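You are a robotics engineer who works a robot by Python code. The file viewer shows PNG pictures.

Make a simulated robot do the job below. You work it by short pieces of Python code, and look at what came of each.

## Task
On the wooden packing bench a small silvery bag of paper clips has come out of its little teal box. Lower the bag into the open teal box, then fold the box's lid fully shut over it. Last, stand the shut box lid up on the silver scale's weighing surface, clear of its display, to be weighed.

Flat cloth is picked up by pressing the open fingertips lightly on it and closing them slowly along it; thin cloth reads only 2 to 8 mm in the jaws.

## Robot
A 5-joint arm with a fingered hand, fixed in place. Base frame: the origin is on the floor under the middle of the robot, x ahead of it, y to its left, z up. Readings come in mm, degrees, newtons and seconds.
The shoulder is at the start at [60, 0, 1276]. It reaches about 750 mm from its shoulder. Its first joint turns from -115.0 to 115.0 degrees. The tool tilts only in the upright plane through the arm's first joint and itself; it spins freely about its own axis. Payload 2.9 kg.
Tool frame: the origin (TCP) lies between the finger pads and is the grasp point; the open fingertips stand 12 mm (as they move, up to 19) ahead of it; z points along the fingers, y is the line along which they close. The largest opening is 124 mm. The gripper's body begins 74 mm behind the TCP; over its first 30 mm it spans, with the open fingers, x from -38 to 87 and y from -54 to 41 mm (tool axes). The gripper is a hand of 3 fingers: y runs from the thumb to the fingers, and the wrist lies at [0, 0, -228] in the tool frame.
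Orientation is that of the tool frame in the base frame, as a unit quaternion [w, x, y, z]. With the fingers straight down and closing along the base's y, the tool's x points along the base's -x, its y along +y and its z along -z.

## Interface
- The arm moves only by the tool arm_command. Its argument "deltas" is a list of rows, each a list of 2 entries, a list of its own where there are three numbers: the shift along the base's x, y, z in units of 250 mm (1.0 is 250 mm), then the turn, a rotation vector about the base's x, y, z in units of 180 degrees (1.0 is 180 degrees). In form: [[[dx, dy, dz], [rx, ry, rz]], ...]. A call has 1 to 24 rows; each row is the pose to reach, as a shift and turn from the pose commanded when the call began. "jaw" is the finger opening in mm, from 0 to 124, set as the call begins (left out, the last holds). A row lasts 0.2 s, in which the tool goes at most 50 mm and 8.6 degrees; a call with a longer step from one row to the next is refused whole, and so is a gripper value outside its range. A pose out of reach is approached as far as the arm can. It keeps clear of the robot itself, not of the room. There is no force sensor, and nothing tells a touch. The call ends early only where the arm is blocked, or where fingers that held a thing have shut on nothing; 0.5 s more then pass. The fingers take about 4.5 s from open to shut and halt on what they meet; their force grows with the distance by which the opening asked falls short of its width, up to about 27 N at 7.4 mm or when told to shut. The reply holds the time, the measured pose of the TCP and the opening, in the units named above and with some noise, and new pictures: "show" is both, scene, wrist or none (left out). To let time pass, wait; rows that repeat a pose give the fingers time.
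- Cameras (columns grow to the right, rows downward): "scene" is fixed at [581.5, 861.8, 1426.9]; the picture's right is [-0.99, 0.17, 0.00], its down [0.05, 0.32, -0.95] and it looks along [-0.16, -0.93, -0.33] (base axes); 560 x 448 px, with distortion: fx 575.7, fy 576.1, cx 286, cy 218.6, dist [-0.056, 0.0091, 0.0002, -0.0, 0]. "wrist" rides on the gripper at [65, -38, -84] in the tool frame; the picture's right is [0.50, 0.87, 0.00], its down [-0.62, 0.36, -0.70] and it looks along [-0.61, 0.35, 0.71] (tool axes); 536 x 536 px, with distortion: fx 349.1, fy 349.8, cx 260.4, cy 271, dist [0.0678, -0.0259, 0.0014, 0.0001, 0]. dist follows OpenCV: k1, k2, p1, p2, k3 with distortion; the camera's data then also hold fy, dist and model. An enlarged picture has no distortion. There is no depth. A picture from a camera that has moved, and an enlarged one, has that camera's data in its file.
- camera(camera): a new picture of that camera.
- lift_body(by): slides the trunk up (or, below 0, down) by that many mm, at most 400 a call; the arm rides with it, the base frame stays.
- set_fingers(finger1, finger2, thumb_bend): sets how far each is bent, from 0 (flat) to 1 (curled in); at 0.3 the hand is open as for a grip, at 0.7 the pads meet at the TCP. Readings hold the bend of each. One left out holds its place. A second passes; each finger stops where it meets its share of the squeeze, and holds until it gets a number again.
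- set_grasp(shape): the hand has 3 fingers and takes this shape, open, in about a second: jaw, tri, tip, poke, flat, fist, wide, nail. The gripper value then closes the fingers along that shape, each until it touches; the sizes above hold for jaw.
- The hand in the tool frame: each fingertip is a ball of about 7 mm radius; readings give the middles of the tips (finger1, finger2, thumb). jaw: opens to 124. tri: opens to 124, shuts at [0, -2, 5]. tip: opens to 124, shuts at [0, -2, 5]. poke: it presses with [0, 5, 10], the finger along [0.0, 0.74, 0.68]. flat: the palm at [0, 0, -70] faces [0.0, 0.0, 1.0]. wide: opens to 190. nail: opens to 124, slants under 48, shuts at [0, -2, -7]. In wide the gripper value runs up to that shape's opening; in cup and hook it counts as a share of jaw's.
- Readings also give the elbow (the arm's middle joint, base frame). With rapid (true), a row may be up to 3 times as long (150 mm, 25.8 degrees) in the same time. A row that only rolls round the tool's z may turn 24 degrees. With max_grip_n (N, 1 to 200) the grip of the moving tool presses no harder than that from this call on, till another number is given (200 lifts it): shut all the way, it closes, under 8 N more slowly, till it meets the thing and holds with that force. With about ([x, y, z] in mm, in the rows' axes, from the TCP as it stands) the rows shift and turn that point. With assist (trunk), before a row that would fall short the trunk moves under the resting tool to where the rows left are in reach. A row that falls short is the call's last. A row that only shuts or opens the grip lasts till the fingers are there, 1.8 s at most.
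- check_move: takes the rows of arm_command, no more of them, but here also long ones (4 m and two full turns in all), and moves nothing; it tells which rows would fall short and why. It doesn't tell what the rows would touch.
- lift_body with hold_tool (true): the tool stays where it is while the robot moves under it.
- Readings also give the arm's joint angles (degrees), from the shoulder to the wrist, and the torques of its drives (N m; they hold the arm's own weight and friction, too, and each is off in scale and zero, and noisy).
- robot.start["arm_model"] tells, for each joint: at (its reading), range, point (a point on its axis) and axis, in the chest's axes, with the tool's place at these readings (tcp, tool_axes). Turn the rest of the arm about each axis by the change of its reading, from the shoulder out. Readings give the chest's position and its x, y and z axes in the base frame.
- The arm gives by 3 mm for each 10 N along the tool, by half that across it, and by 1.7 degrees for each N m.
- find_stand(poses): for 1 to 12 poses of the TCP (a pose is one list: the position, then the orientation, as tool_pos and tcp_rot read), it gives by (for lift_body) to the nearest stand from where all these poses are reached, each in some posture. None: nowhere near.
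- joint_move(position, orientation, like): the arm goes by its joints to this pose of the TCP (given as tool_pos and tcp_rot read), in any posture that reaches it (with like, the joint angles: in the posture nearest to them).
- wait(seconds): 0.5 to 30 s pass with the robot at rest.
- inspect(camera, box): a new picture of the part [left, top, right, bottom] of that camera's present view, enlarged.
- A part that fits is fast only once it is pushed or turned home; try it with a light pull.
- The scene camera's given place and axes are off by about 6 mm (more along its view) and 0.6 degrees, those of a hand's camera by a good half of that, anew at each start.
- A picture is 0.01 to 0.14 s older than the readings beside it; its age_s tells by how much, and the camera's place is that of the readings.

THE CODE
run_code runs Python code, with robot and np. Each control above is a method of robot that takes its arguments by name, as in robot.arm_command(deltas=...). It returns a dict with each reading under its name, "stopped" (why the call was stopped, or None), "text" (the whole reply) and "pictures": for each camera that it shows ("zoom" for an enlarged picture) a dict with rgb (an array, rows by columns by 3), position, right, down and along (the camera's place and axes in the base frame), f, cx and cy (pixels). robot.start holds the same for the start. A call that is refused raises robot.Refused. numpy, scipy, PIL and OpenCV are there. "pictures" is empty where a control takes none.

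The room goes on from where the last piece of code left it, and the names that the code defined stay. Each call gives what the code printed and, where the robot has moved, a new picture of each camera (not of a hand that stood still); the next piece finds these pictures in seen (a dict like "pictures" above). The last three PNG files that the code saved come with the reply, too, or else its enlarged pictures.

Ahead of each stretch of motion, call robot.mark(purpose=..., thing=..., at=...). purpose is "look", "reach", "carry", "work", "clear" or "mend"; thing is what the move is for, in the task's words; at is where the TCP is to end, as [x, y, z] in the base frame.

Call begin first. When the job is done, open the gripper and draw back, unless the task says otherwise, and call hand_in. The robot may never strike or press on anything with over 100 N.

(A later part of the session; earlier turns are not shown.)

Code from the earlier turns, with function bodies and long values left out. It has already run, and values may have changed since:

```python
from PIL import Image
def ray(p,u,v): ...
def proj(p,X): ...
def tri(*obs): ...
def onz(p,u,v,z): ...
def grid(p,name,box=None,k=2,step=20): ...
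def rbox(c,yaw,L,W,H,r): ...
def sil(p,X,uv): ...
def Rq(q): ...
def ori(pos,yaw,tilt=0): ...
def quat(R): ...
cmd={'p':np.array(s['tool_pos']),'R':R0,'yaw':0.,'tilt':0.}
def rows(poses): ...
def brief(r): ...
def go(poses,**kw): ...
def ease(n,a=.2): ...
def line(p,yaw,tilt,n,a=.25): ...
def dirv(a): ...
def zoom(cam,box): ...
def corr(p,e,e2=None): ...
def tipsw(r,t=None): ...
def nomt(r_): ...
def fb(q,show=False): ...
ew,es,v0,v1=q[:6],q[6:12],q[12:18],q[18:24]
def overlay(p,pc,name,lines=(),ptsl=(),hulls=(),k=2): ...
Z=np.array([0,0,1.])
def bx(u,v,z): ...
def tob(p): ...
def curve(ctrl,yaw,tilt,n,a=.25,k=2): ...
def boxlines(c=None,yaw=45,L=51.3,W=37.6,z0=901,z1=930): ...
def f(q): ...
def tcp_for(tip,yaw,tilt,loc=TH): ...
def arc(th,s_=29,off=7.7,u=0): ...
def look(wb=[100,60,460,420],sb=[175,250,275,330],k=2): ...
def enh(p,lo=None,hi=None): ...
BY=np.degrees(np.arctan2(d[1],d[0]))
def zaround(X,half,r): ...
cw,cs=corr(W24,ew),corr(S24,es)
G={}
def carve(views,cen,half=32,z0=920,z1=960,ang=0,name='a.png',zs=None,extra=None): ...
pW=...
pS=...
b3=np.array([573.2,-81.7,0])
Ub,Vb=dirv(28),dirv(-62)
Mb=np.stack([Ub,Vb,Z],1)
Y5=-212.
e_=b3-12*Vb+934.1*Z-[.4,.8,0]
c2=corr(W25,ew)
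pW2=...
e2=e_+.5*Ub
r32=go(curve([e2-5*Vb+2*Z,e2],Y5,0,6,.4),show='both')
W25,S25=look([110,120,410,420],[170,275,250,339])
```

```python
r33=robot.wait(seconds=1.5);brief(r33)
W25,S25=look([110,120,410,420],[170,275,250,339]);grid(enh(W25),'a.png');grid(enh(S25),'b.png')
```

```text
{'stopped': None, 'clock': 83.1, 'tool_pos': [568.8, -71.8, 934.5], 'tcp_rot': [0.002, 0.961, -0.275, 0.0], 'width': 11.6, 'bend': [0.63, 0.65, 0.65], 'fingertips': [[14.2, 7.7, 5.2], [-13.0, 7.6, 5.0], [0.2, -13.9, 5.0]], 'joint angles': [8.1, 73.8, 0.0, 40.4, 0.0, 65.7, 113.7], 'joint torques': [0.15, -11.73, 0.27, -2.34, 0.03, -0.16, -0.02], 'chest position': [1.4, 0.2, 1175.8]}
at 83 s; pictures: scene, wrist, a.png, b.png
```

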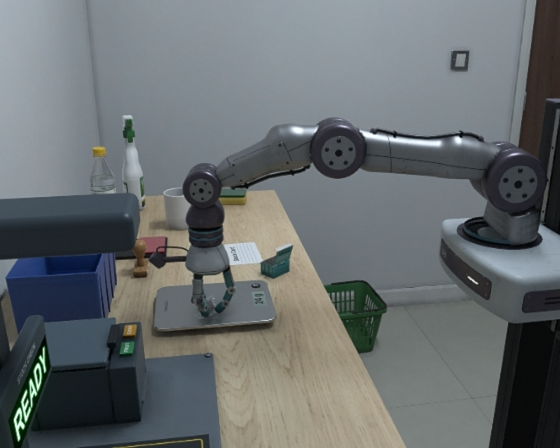

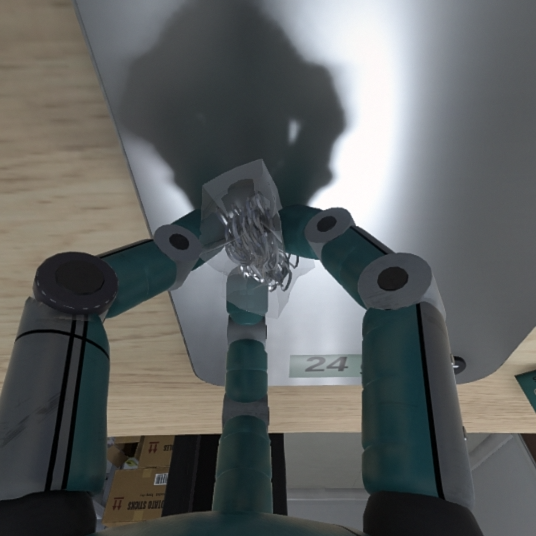

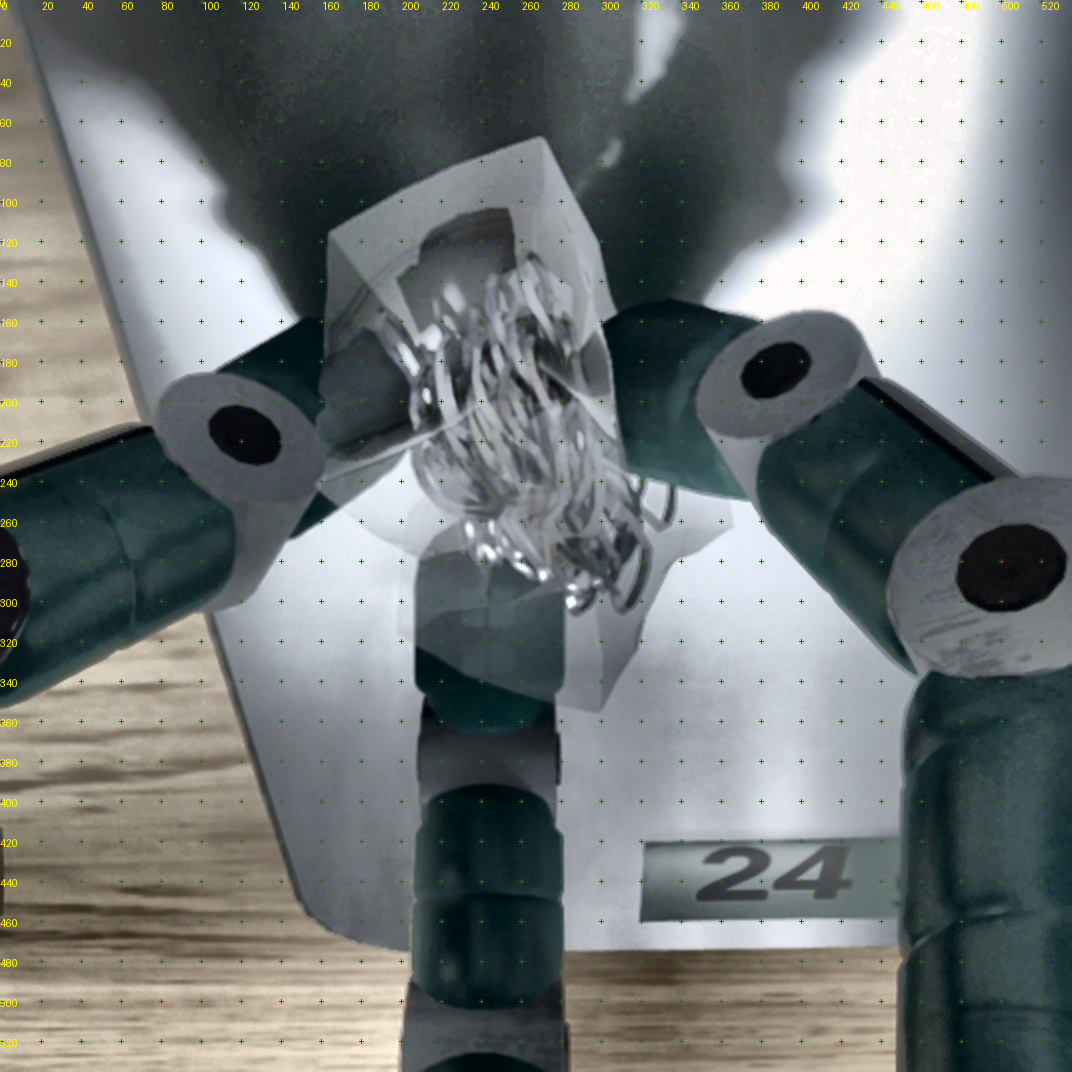

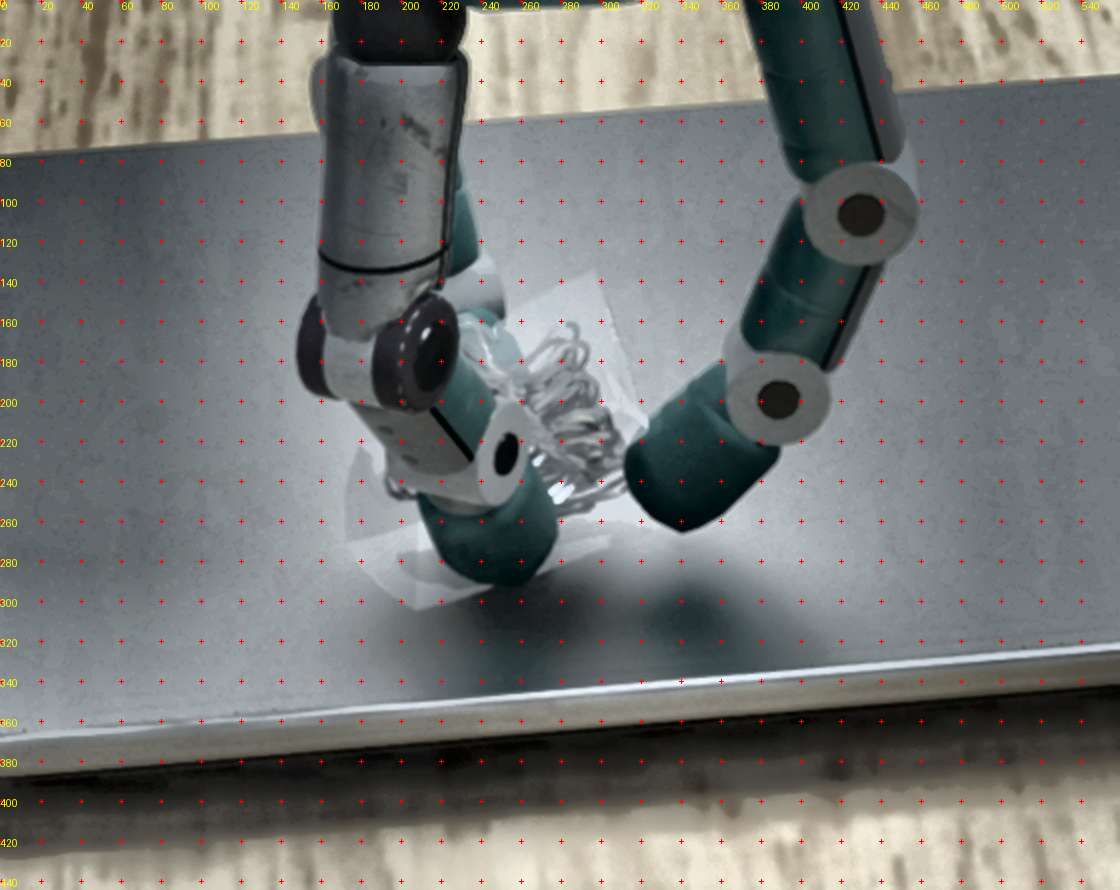

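```python
robot.mark(purpose='mend',thing='bag of paper clips',at=bx(0,-3,940).tolist())
r34=go(curve([cmd['p']+[0,0,12],cmd['p']+[-3,-4,20]],Y5,0,6,.45),show='both')
W26,S26=look([160,130,380,350],[180,275,240,323]);grid(enh(W26),'a.png');grid(enh(S26),'b.png')
```

```text
{'stopped': None, 'clock': 84.6, 'tool_pos': [564.1, -76.3, 954.6], 'tcp_rot': [0.002, 0.961, -0.275, 0.0], 'width': 11.6, 'bend': [0.64, 0.65, 0.65], 'fingertips': [[14.2, 7.7, 5.2], [-13.0, 7.6, 5.0], [0.2, -13.9, 5.0]], 'joint angles': [8.6, 70.6, 0.0, 42.9, 0.0, 66.4, 113.3], 'joint torques': [0.54, -11.89, 0.19, -2.67, 0.0, -0.09, -0.07], 'chest position': [1.4, 0.2, 1175.8]}
cmd [564.6 -75.7 954.1] -212.0 0.0
at 85 s; pictures: scene, wrist, a.png, b.png
```

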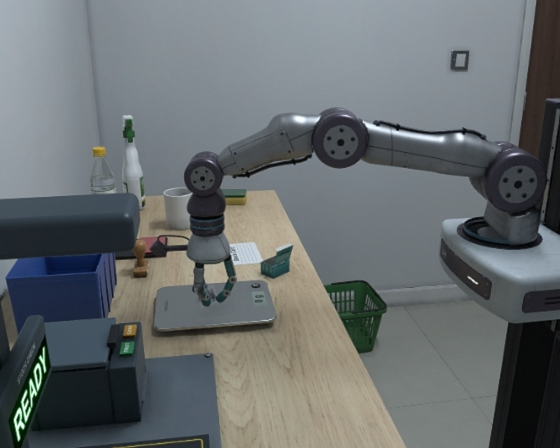

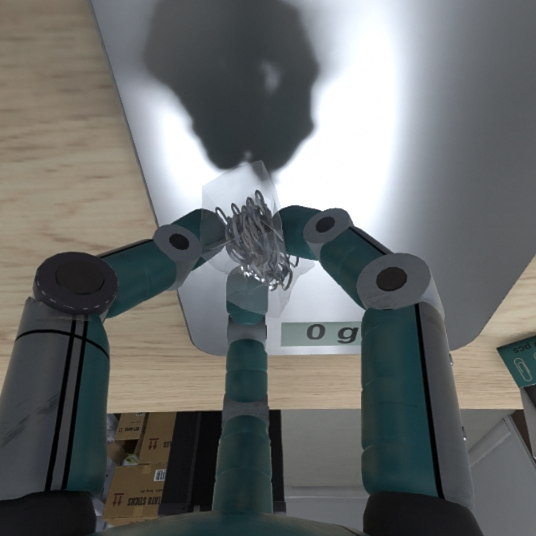

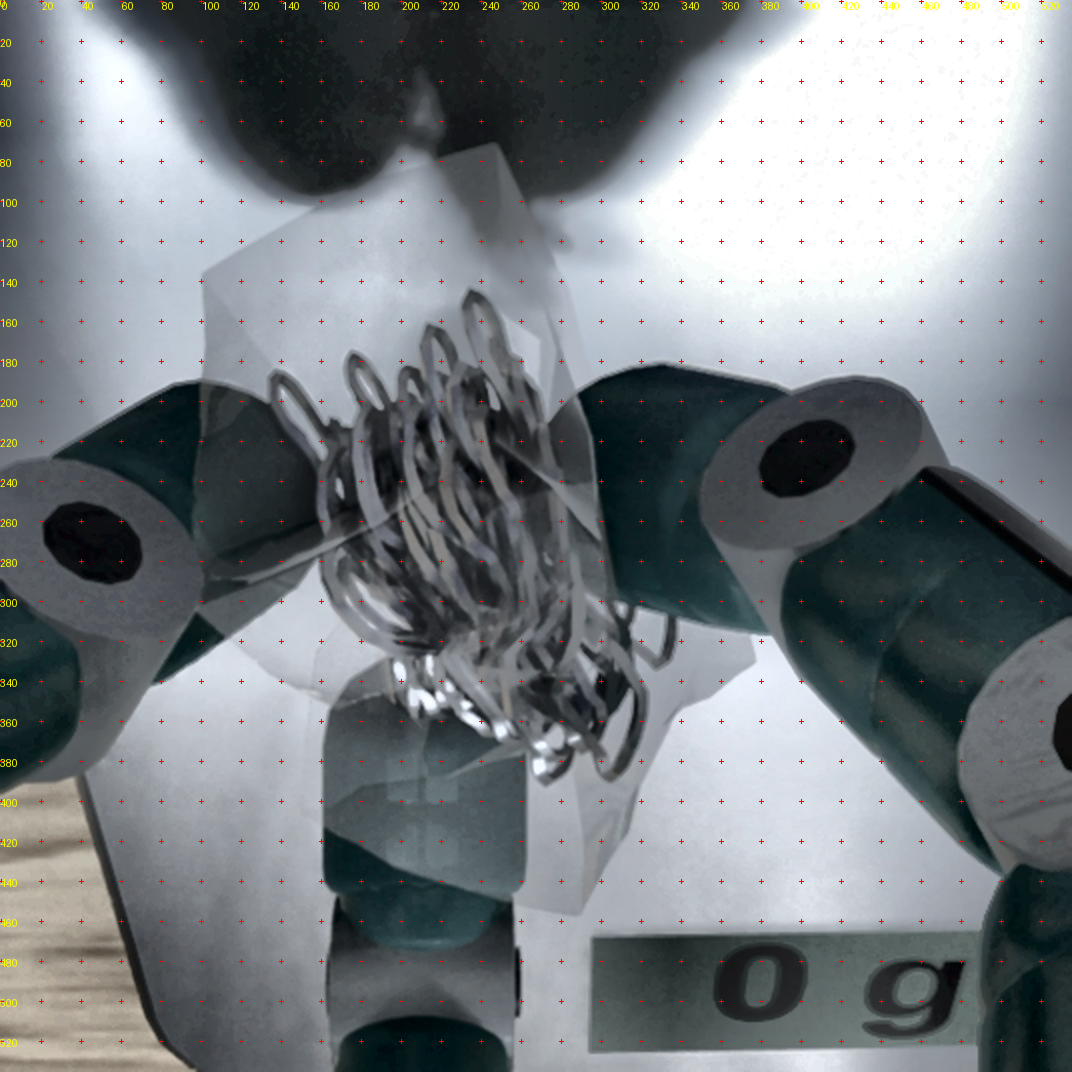

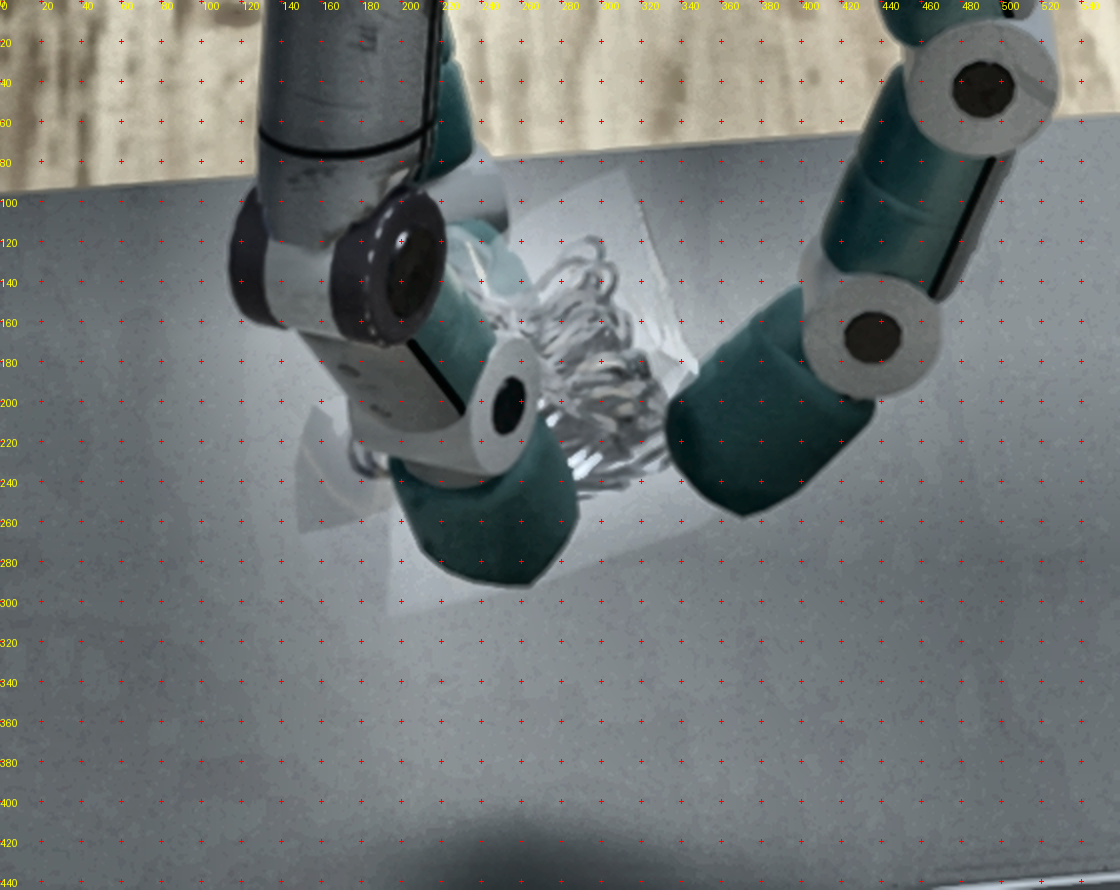

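```python
cw,cs=corr(W26,ew),corr(S26,es);tp=np.array(r34['tool_pos'])
for n_,a,c in [('p1',(100,135),(192,306)),('p2',(247,70),(149,265)),('p3',(289,456),(311,83))]:
    x,e=tri((cw,*a),(cs,*c));print(n_,((x-tp)@Mb).round(1),e)
for z in (-14,-11,-8): print(((onz(cw,377,329,tp[2]+z)-tp)@Mb).round(1))
Y6=BY-240
path=curve([bx(200,-45,976),bx(75,18,978),bx(2,10,974),bx(0,2,956)],Y6,0,16,.3)
print([tob(p).round().tolist() for p,_,_ in path])
r35=go(path,show='both');print(tob(r35['tool_pos']))
W27,S27=look([140,80,400,340],[245,234,305,282]);grid(enh(W27),'a.png');grid(enh(S27),'b.png')
```

```text
p1 [ 23.5  -2.8 -15.6] [0.5, 0.5]
p2 [ 21.3  18.2 -16.3] [0.6, 0.6]
p3 [-10.1   6.2  18.2] [0.5, 0.5]
[-25.2  15.2 -14. ]
[-22.3  16.  -11. ]
[-19.5  16.9  -8. ]
[[234.0, -61.0, 955.0], [228.0, -58.0, 958.0], [218.0, -53.0, 963.0], [203.0, -46.0, 968.0], [183.0, -36.0, 973.0], [162.0, -26.0, 976.0], [141.0, -15.0, 977.0], [120.0, -5.0, 977.0], [98.0, 4.0, 977.0], [75.0, 11.0, 977.0], [51.0, 14.0, 977.0], [29.0, 13.0, 975.0], [13.0, 10.0, 971.0], [3.0, 6.0, 964.0], [0.0, 3.0, 958.0], [0.0, 2.0, 956.0]]
{'stopped': None, 'clock': 88.5, 'tool_pos': [419.4, -273.4, 955.7], 'tcp_rot': [0.0, 0.983, -0.185, 0.001], 'width': 11.6, 'bend': [0.64, 0.65, 0.65], 'fingertips': [[14.2, 7.7, 5.2], [-13.0, 7.6, 5.0], [0.2, -13.9, 5.0]], 'joint angles': [37.2, 55.9, 0.0, 76.7, 0.0, 47.3, 74.2], 'joint torques': [0.24, -10.47, 0.13, -2.14, 0.0, -0.17, -0.01], 'chest position': [1.3, -1.3, 1176.1]}
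cmd [ 419.8 -272.8  956. ] -201.39205093782448 0.0
[ -0.7   2.2 955.7]
at 89 s; pictures: scene, wrist, a.png, b.png
```

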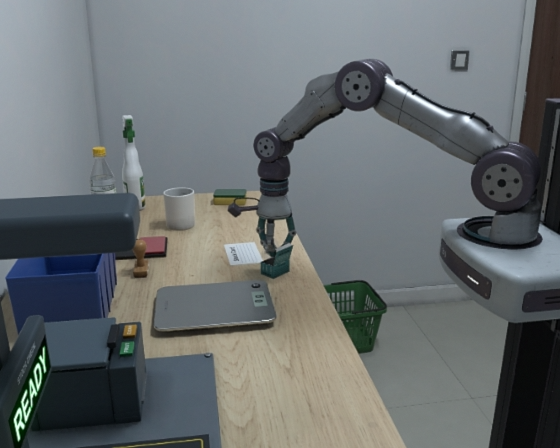

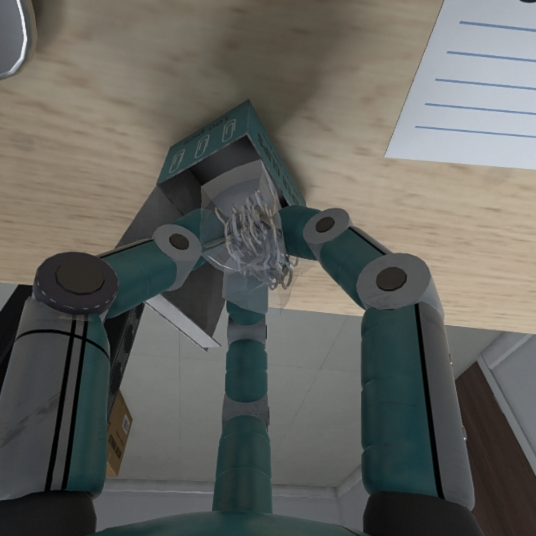

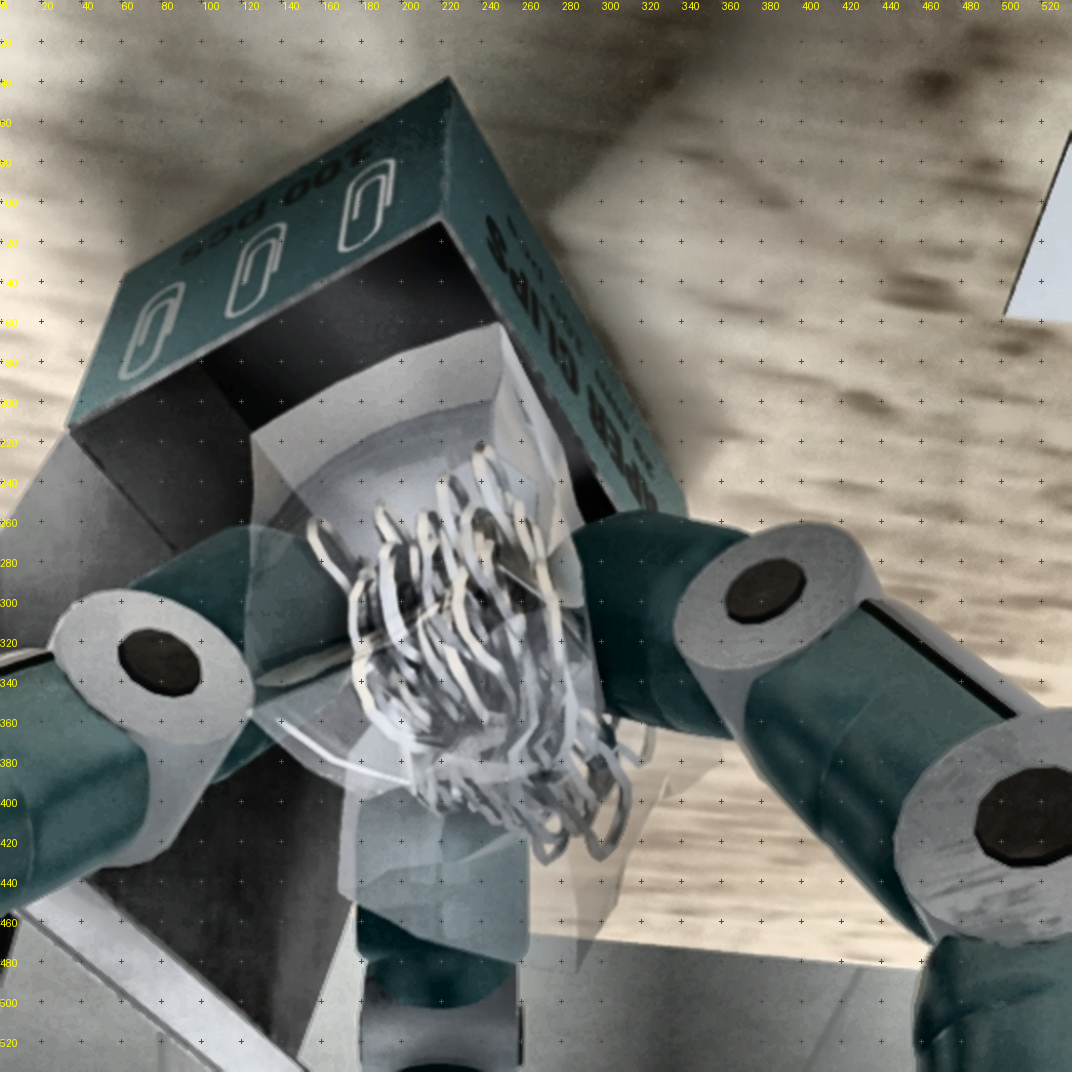

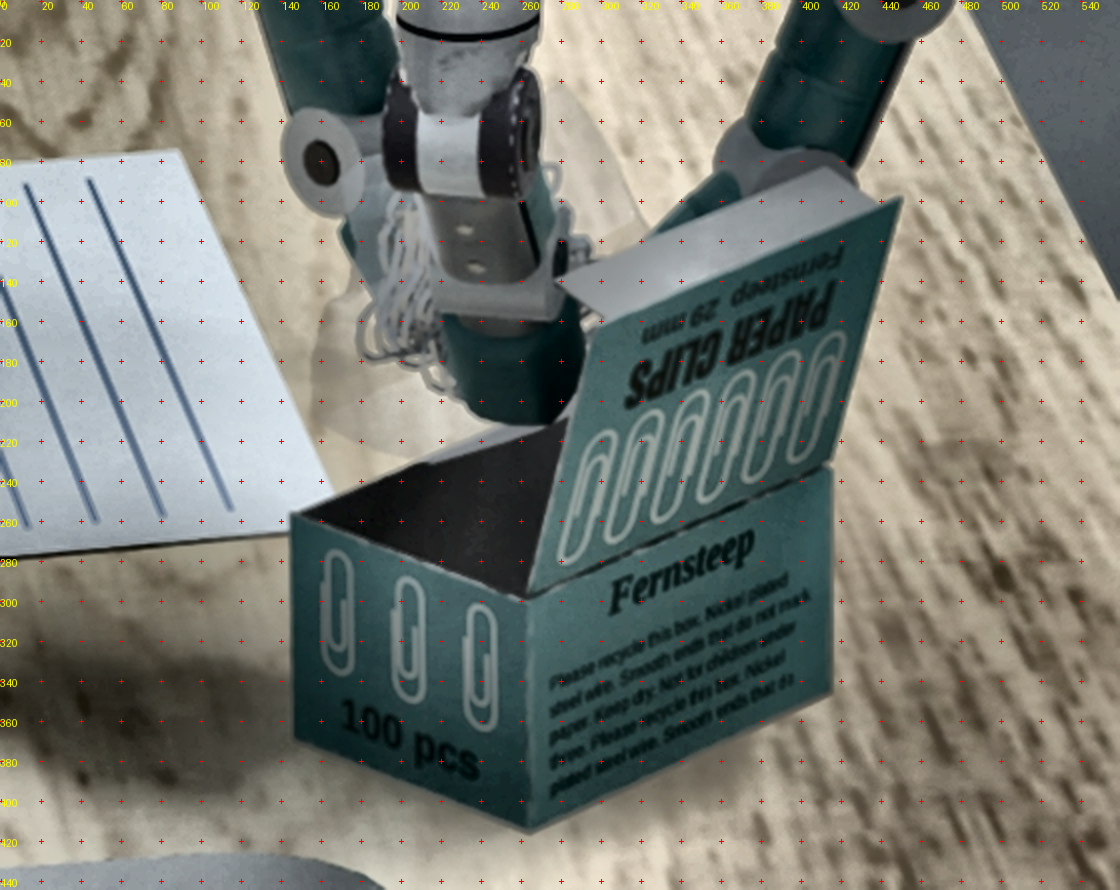

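```python
cw,cs=corr(W27,ew),corr(S27,es);tp=np.array(r35['tool_pos']);Rt=Rq(r35['tcp_rot'])
for n_,a,c in [('p1',(125,216),(205,232)),('p2',(250,160),(156,208)),('p3',(288,484),(275,43)),('A',(221,106),(144,255)),('B',(33,214),(263,299)),('Ab',(224,37),(146,368)),('Bb',(61,136),(264,416))]:
    x,e=tri((cw,*a),(cs,*c));print(n_,tob(x),e)
for z in (-15,-12,-9): print('p -U+V',tob(onz(cw,362,381,tp[2]+z)))
def pin(uv,ang,off):
    o,d=ray(cw,*uv);o=Rt.inv().apply(o-tp);d=Rt.inv().apply(d);n=dirv(ang+90);x=o+d*(off-o@n)/(d@n);return round(x@dirv(ang),1),round(x[2],1)
print(pin((79,330),-90,8.3),pin((382,294),30,-8.3),pin((519,406),30,-10.5))
S28=zoom('scene',[255,232,295,264]);W28=zoom('wrist',[190,150,330,330]);grid(enh(S28),'a.png');grid(enh(W28),'b.png')
```

```text
p1 [ 22.8   1.2 940.6] [0.8, 0.8]
p2 [ 19.4  21.5 939. ] [0.3, 0.3]
p3 [-10.4  10.6 974.7] [0.3, 0.3]
A [ 25.2  19.7 929.6] [0.2, 0.2]
B [ 25.3 -18.2 929.8] [0.2, 0.2]
Ab [ 25.5  19.7 900.9] [0.4, 0.4]
Bb [ 25.6 -18.4 900.6] [0.3, 0.3]
p -U+V [-29.4  18.2 940.7]
p -U+V [-26.6  19.1 943.7]
p -U+V [-23.7  20.  946.7]
(np.float64(22.8), np.float64(-12.1)) (np.float64(31.7), np.float64(-10.3)) (np.float64(42.6), np.float64(-37.2))
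at 89 s; pictures: a.png, b.png
```

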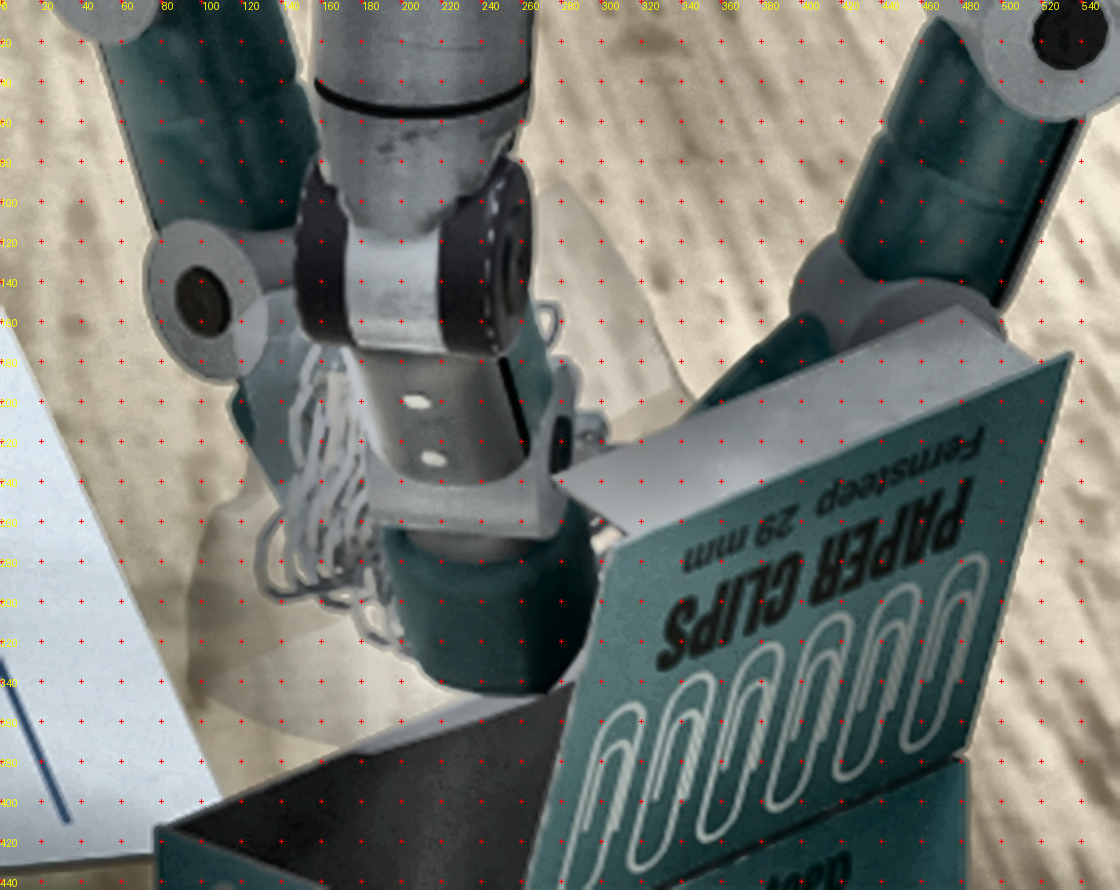

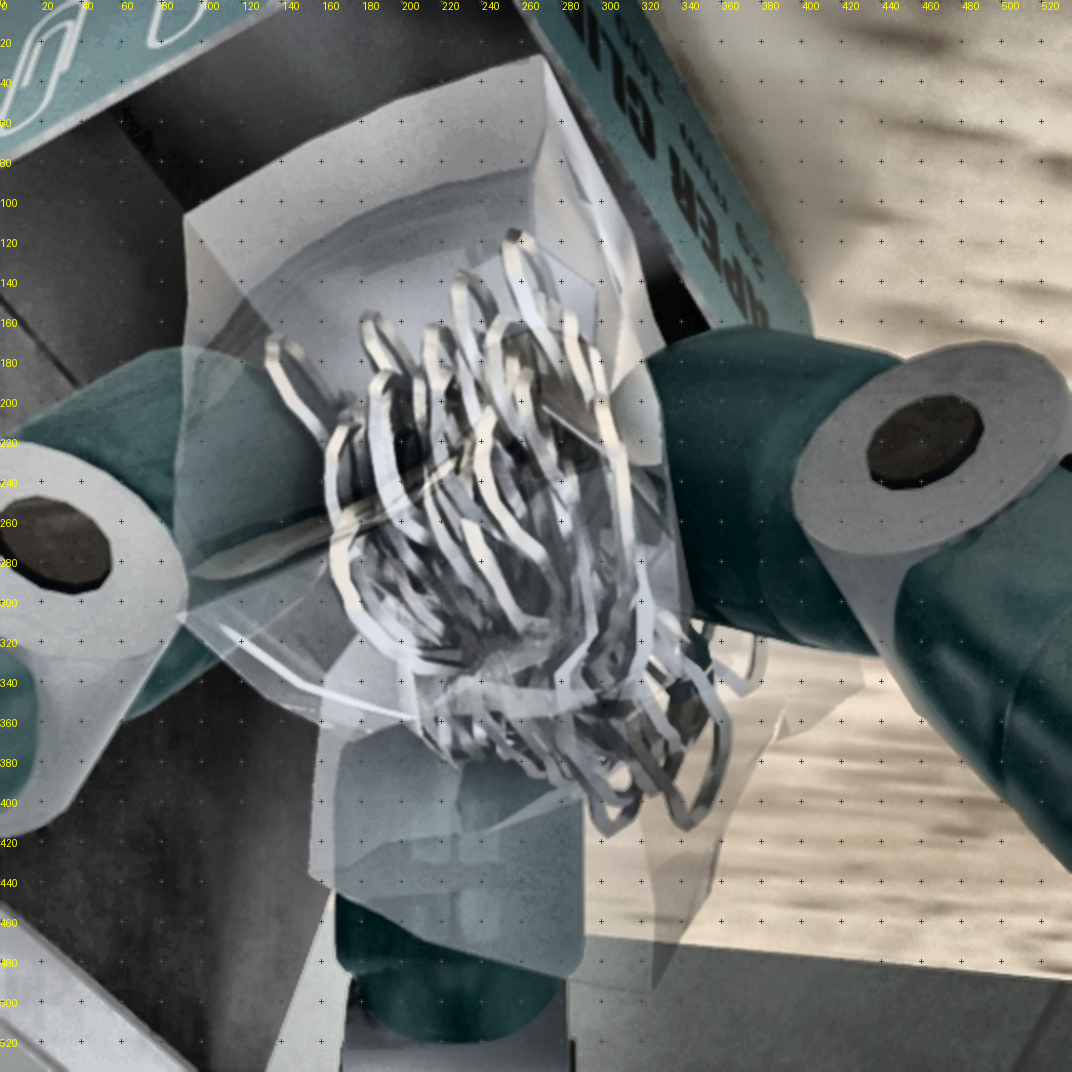

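```python
Y7=Y6+3
e_=bx(0.5,-2.8,946.5)
robot.mark(purpose='carry',thing='bag of paper clips',at=bx(.5,-2.8,942).tolist())
path=curve([e_+7*Z,e_],Y7,0,5,.4)
r36=go(path,show='both');print(tob(r36['tool_pos']))
W27,S27=look([130,90,390,350],[250,238,300,278])
overlay(enh(W27),corr(W27,ew),'a.png',lines=boxlines(yaw=BY)[:1]);overlay(enh(S27),corr(S27,es),'b.png',lines=boxlines(yaw=BY)[:2])
```

```text
{'stopped': None, 'clock': 89.8, 'tool_pos': [417.1, -267.9, 945.6], 'tcp_rot': [-0.001, 0.987, -0.161, 0.0], 'width': 11.5, 'bend': [0.64, 0.65, 0.65], 'fingertips': [[14.2, 7.7, 5.2], [-13.0, 7.6, 5.0], [0.2, -13.9, 5.0]], 'joint angles': [37.0, 56.3, 0.0, 78.8, 0.0, 44.9, 71.5], 'joint torques': [-0.05, -10.28, 0.2, -1.85, 0.01, -0.23, -0.05], 'chest position': [1.3, -1.3, 1176.1]}
cmd [ 417.2 -268.7  946.5] -198.39205093782448 0.0
[  0.9  -3.5 945.6]
at 90 s; pictures: scene, wrist, a.png, b.png
```

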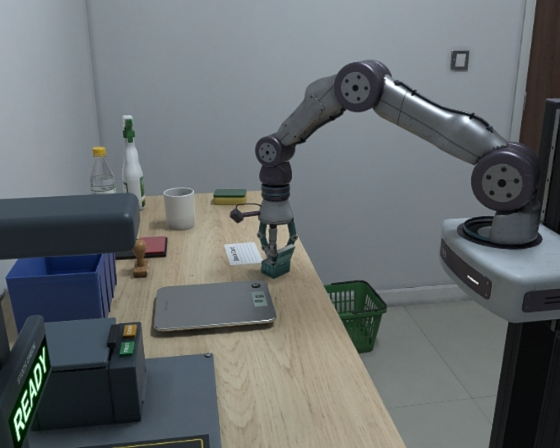

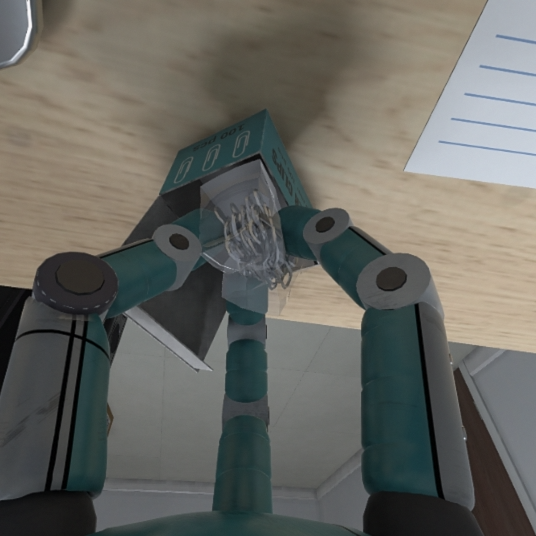

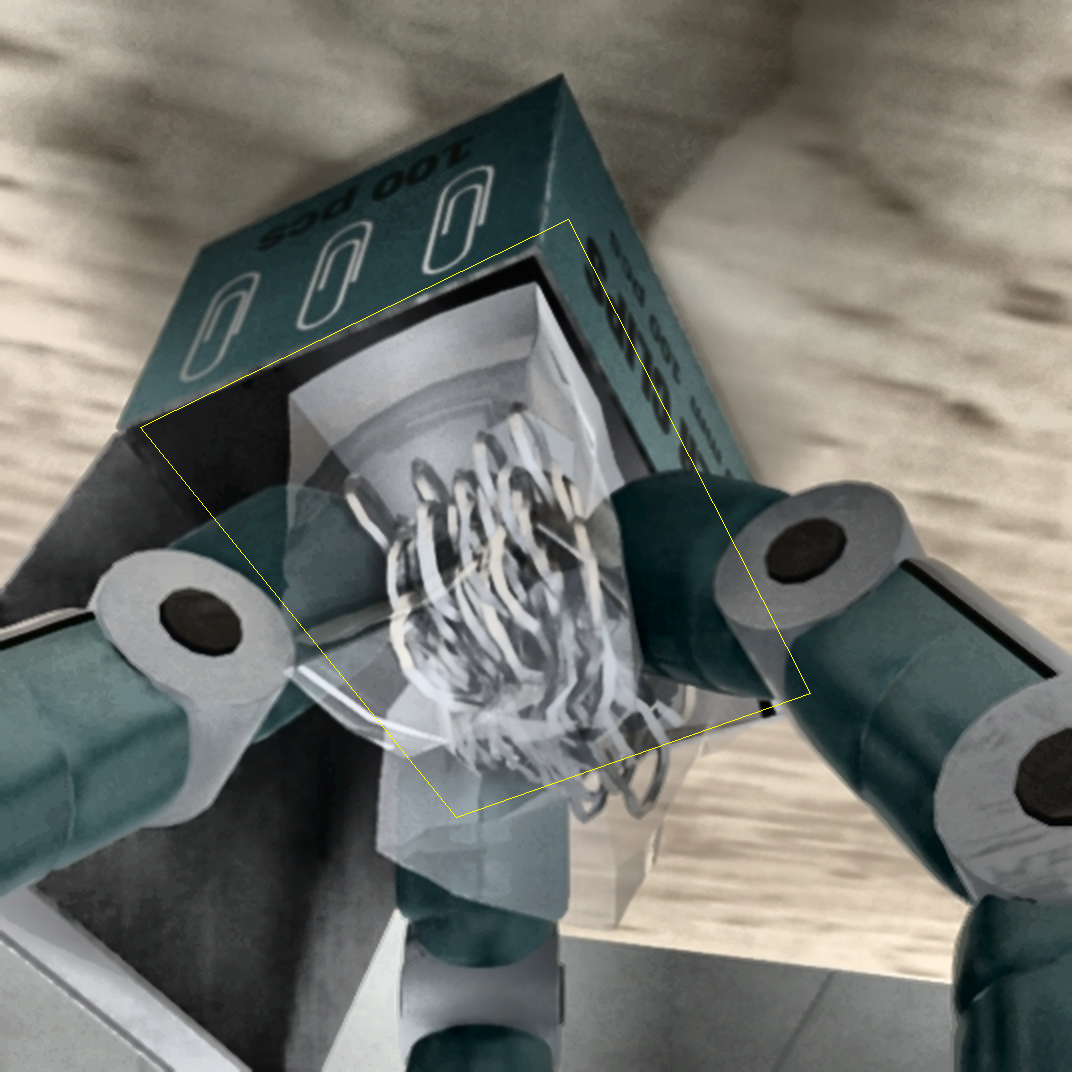

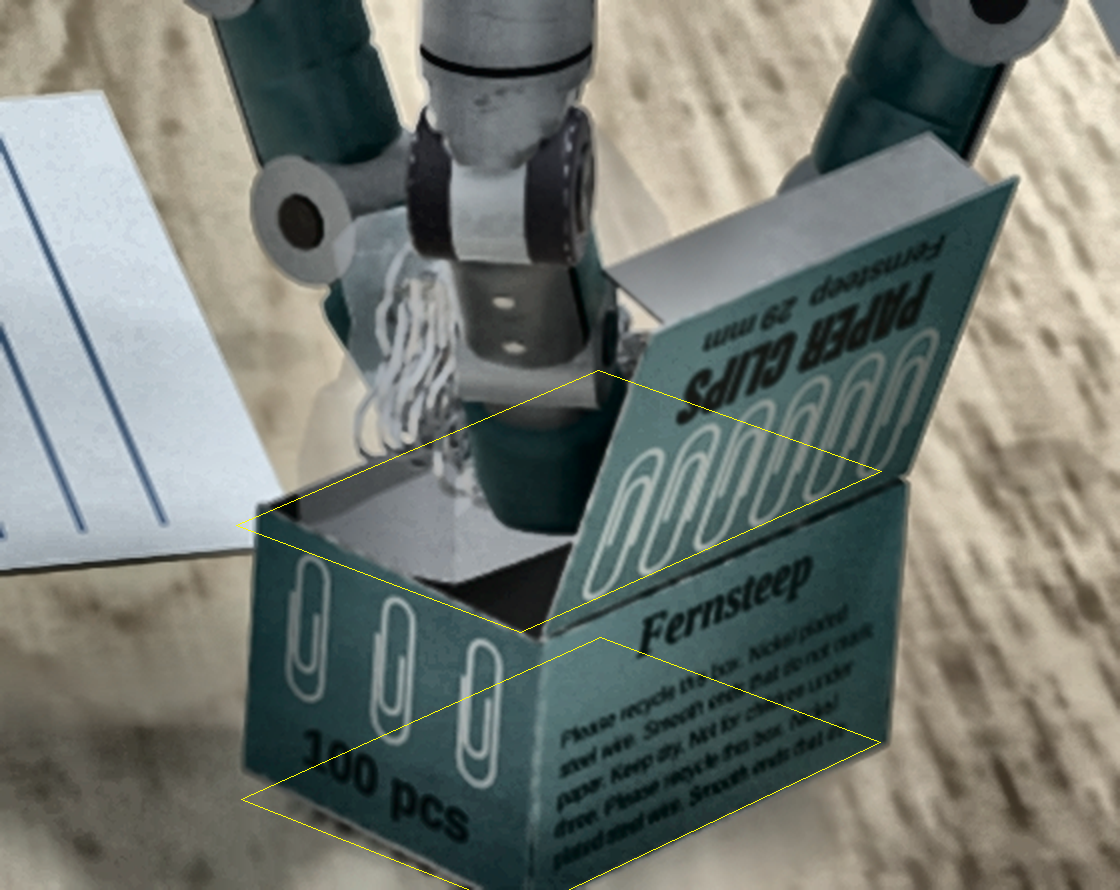

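```python
W28=zoom('wrist',[255,225,345,315]);grid(enh(W28),'a.png');grid(W28,'b.png')
cw,cs=corr(W27,ew),corr(S27,es)
for n_,a,c in [('p1',(145,198),(227,291)),('p2',(267,141),(150,262)),('A',(269,124),(129,254)),('B',(59,215),(270,319)),('Ab',(281,37),(122,384))]:
    x,e=tri((cw,*a),(cs,*c));print(n_,tob(x),e)
```

```text
p1 [ 22.4  -6.8 930.3] [0.3, 0.3]
p2 [ 22.   14.2 930. ] [0.5, 0.5]
A [ 25.4  16.2 932.3] [0.3, 0.3]
B [ 25.7 -21.  929.7] [0.4, 0.4]
Ab [ 25.7  18.7 904.1] [0.4, 0.4]
at 90 s; pictures: a.png, b.png
```

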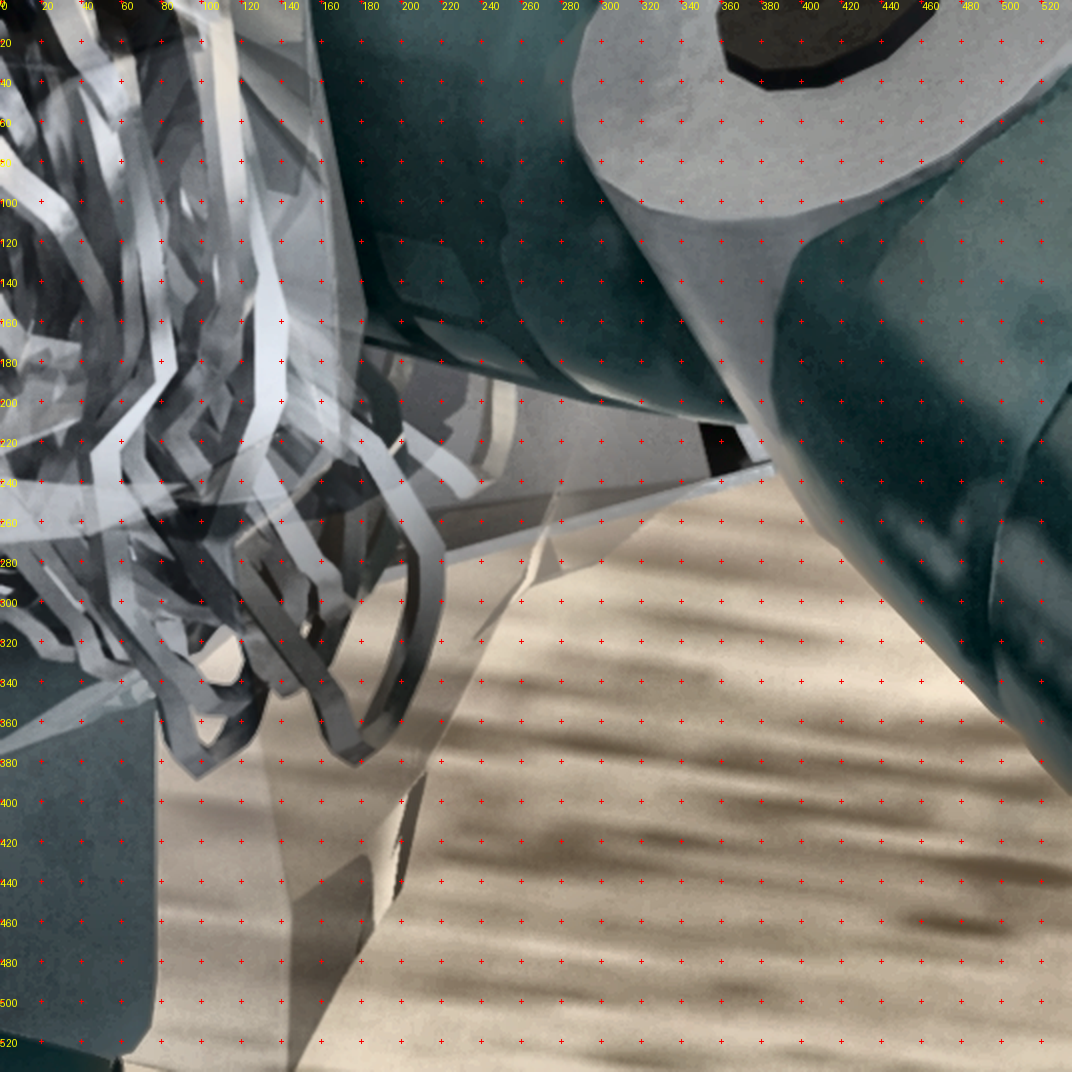

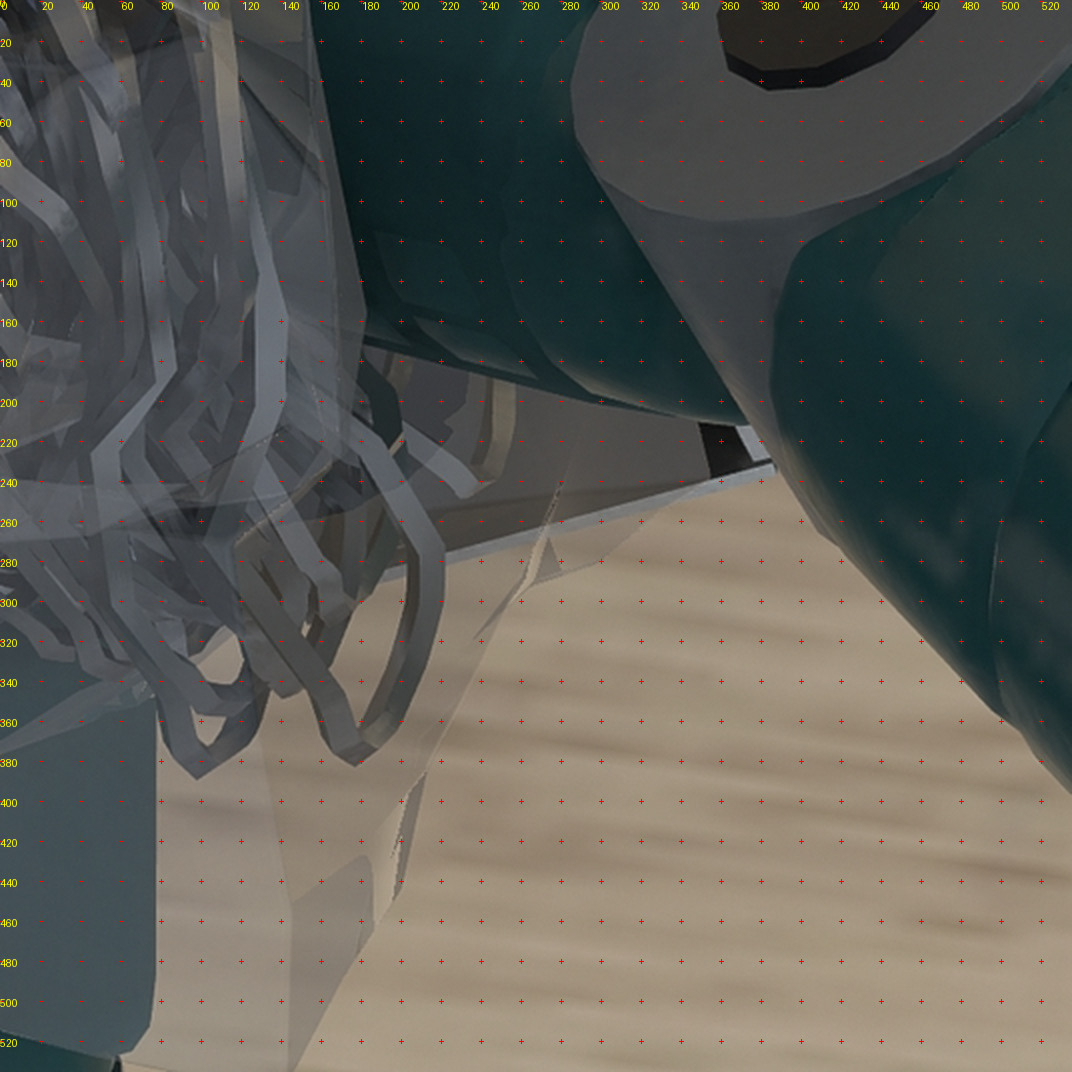

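```python
r37=go(line(bx(1.3,-0.8,942.8),Y7,0,3,.4),show='both');print(tob(r37['tool_pos']))
W27,S27=look([130,90,390,350],[250,238,300,278])
overlay(enh(W27),corr(W27,ew),'a.png',lines=boxlines(yaw=BY)[:1]);overlay(enh(S27),corr(S27,es),'b.png',lines=boxlines(yaw=BY)[:2])
```

```text
{'stopped': None, 'clock': 90.9, 'tool_pos': [418.8, -270.1, 942.0], 'tcp_rot': [-0.001, 0.987, -0.161, 0.0], 'width': 11.5, 'bend': [0.64, 0.65, 0.65], 'fingertips': [[14.2, 7.7, 5.2], [-13.0, 7.6, 5.0], [0.2, -13.9, 5.0]], 'joint angles': [36.9, 57.2, 0.0, 77.7, 0.0, 45.1, 71.6], 'joint torques': [0.31, -11.1, 0.22, -1.76, -0.02, -0.24, -0.03], 'chest position': [1.3, -1.3, 1176.1]}
cmd [ 419.1 -269.8  942.8] -198.39205093782448 0.0
[  0.9  -0.7 942. ]
at 91 s; pictures: scene, wrist, a.png, b.png
```

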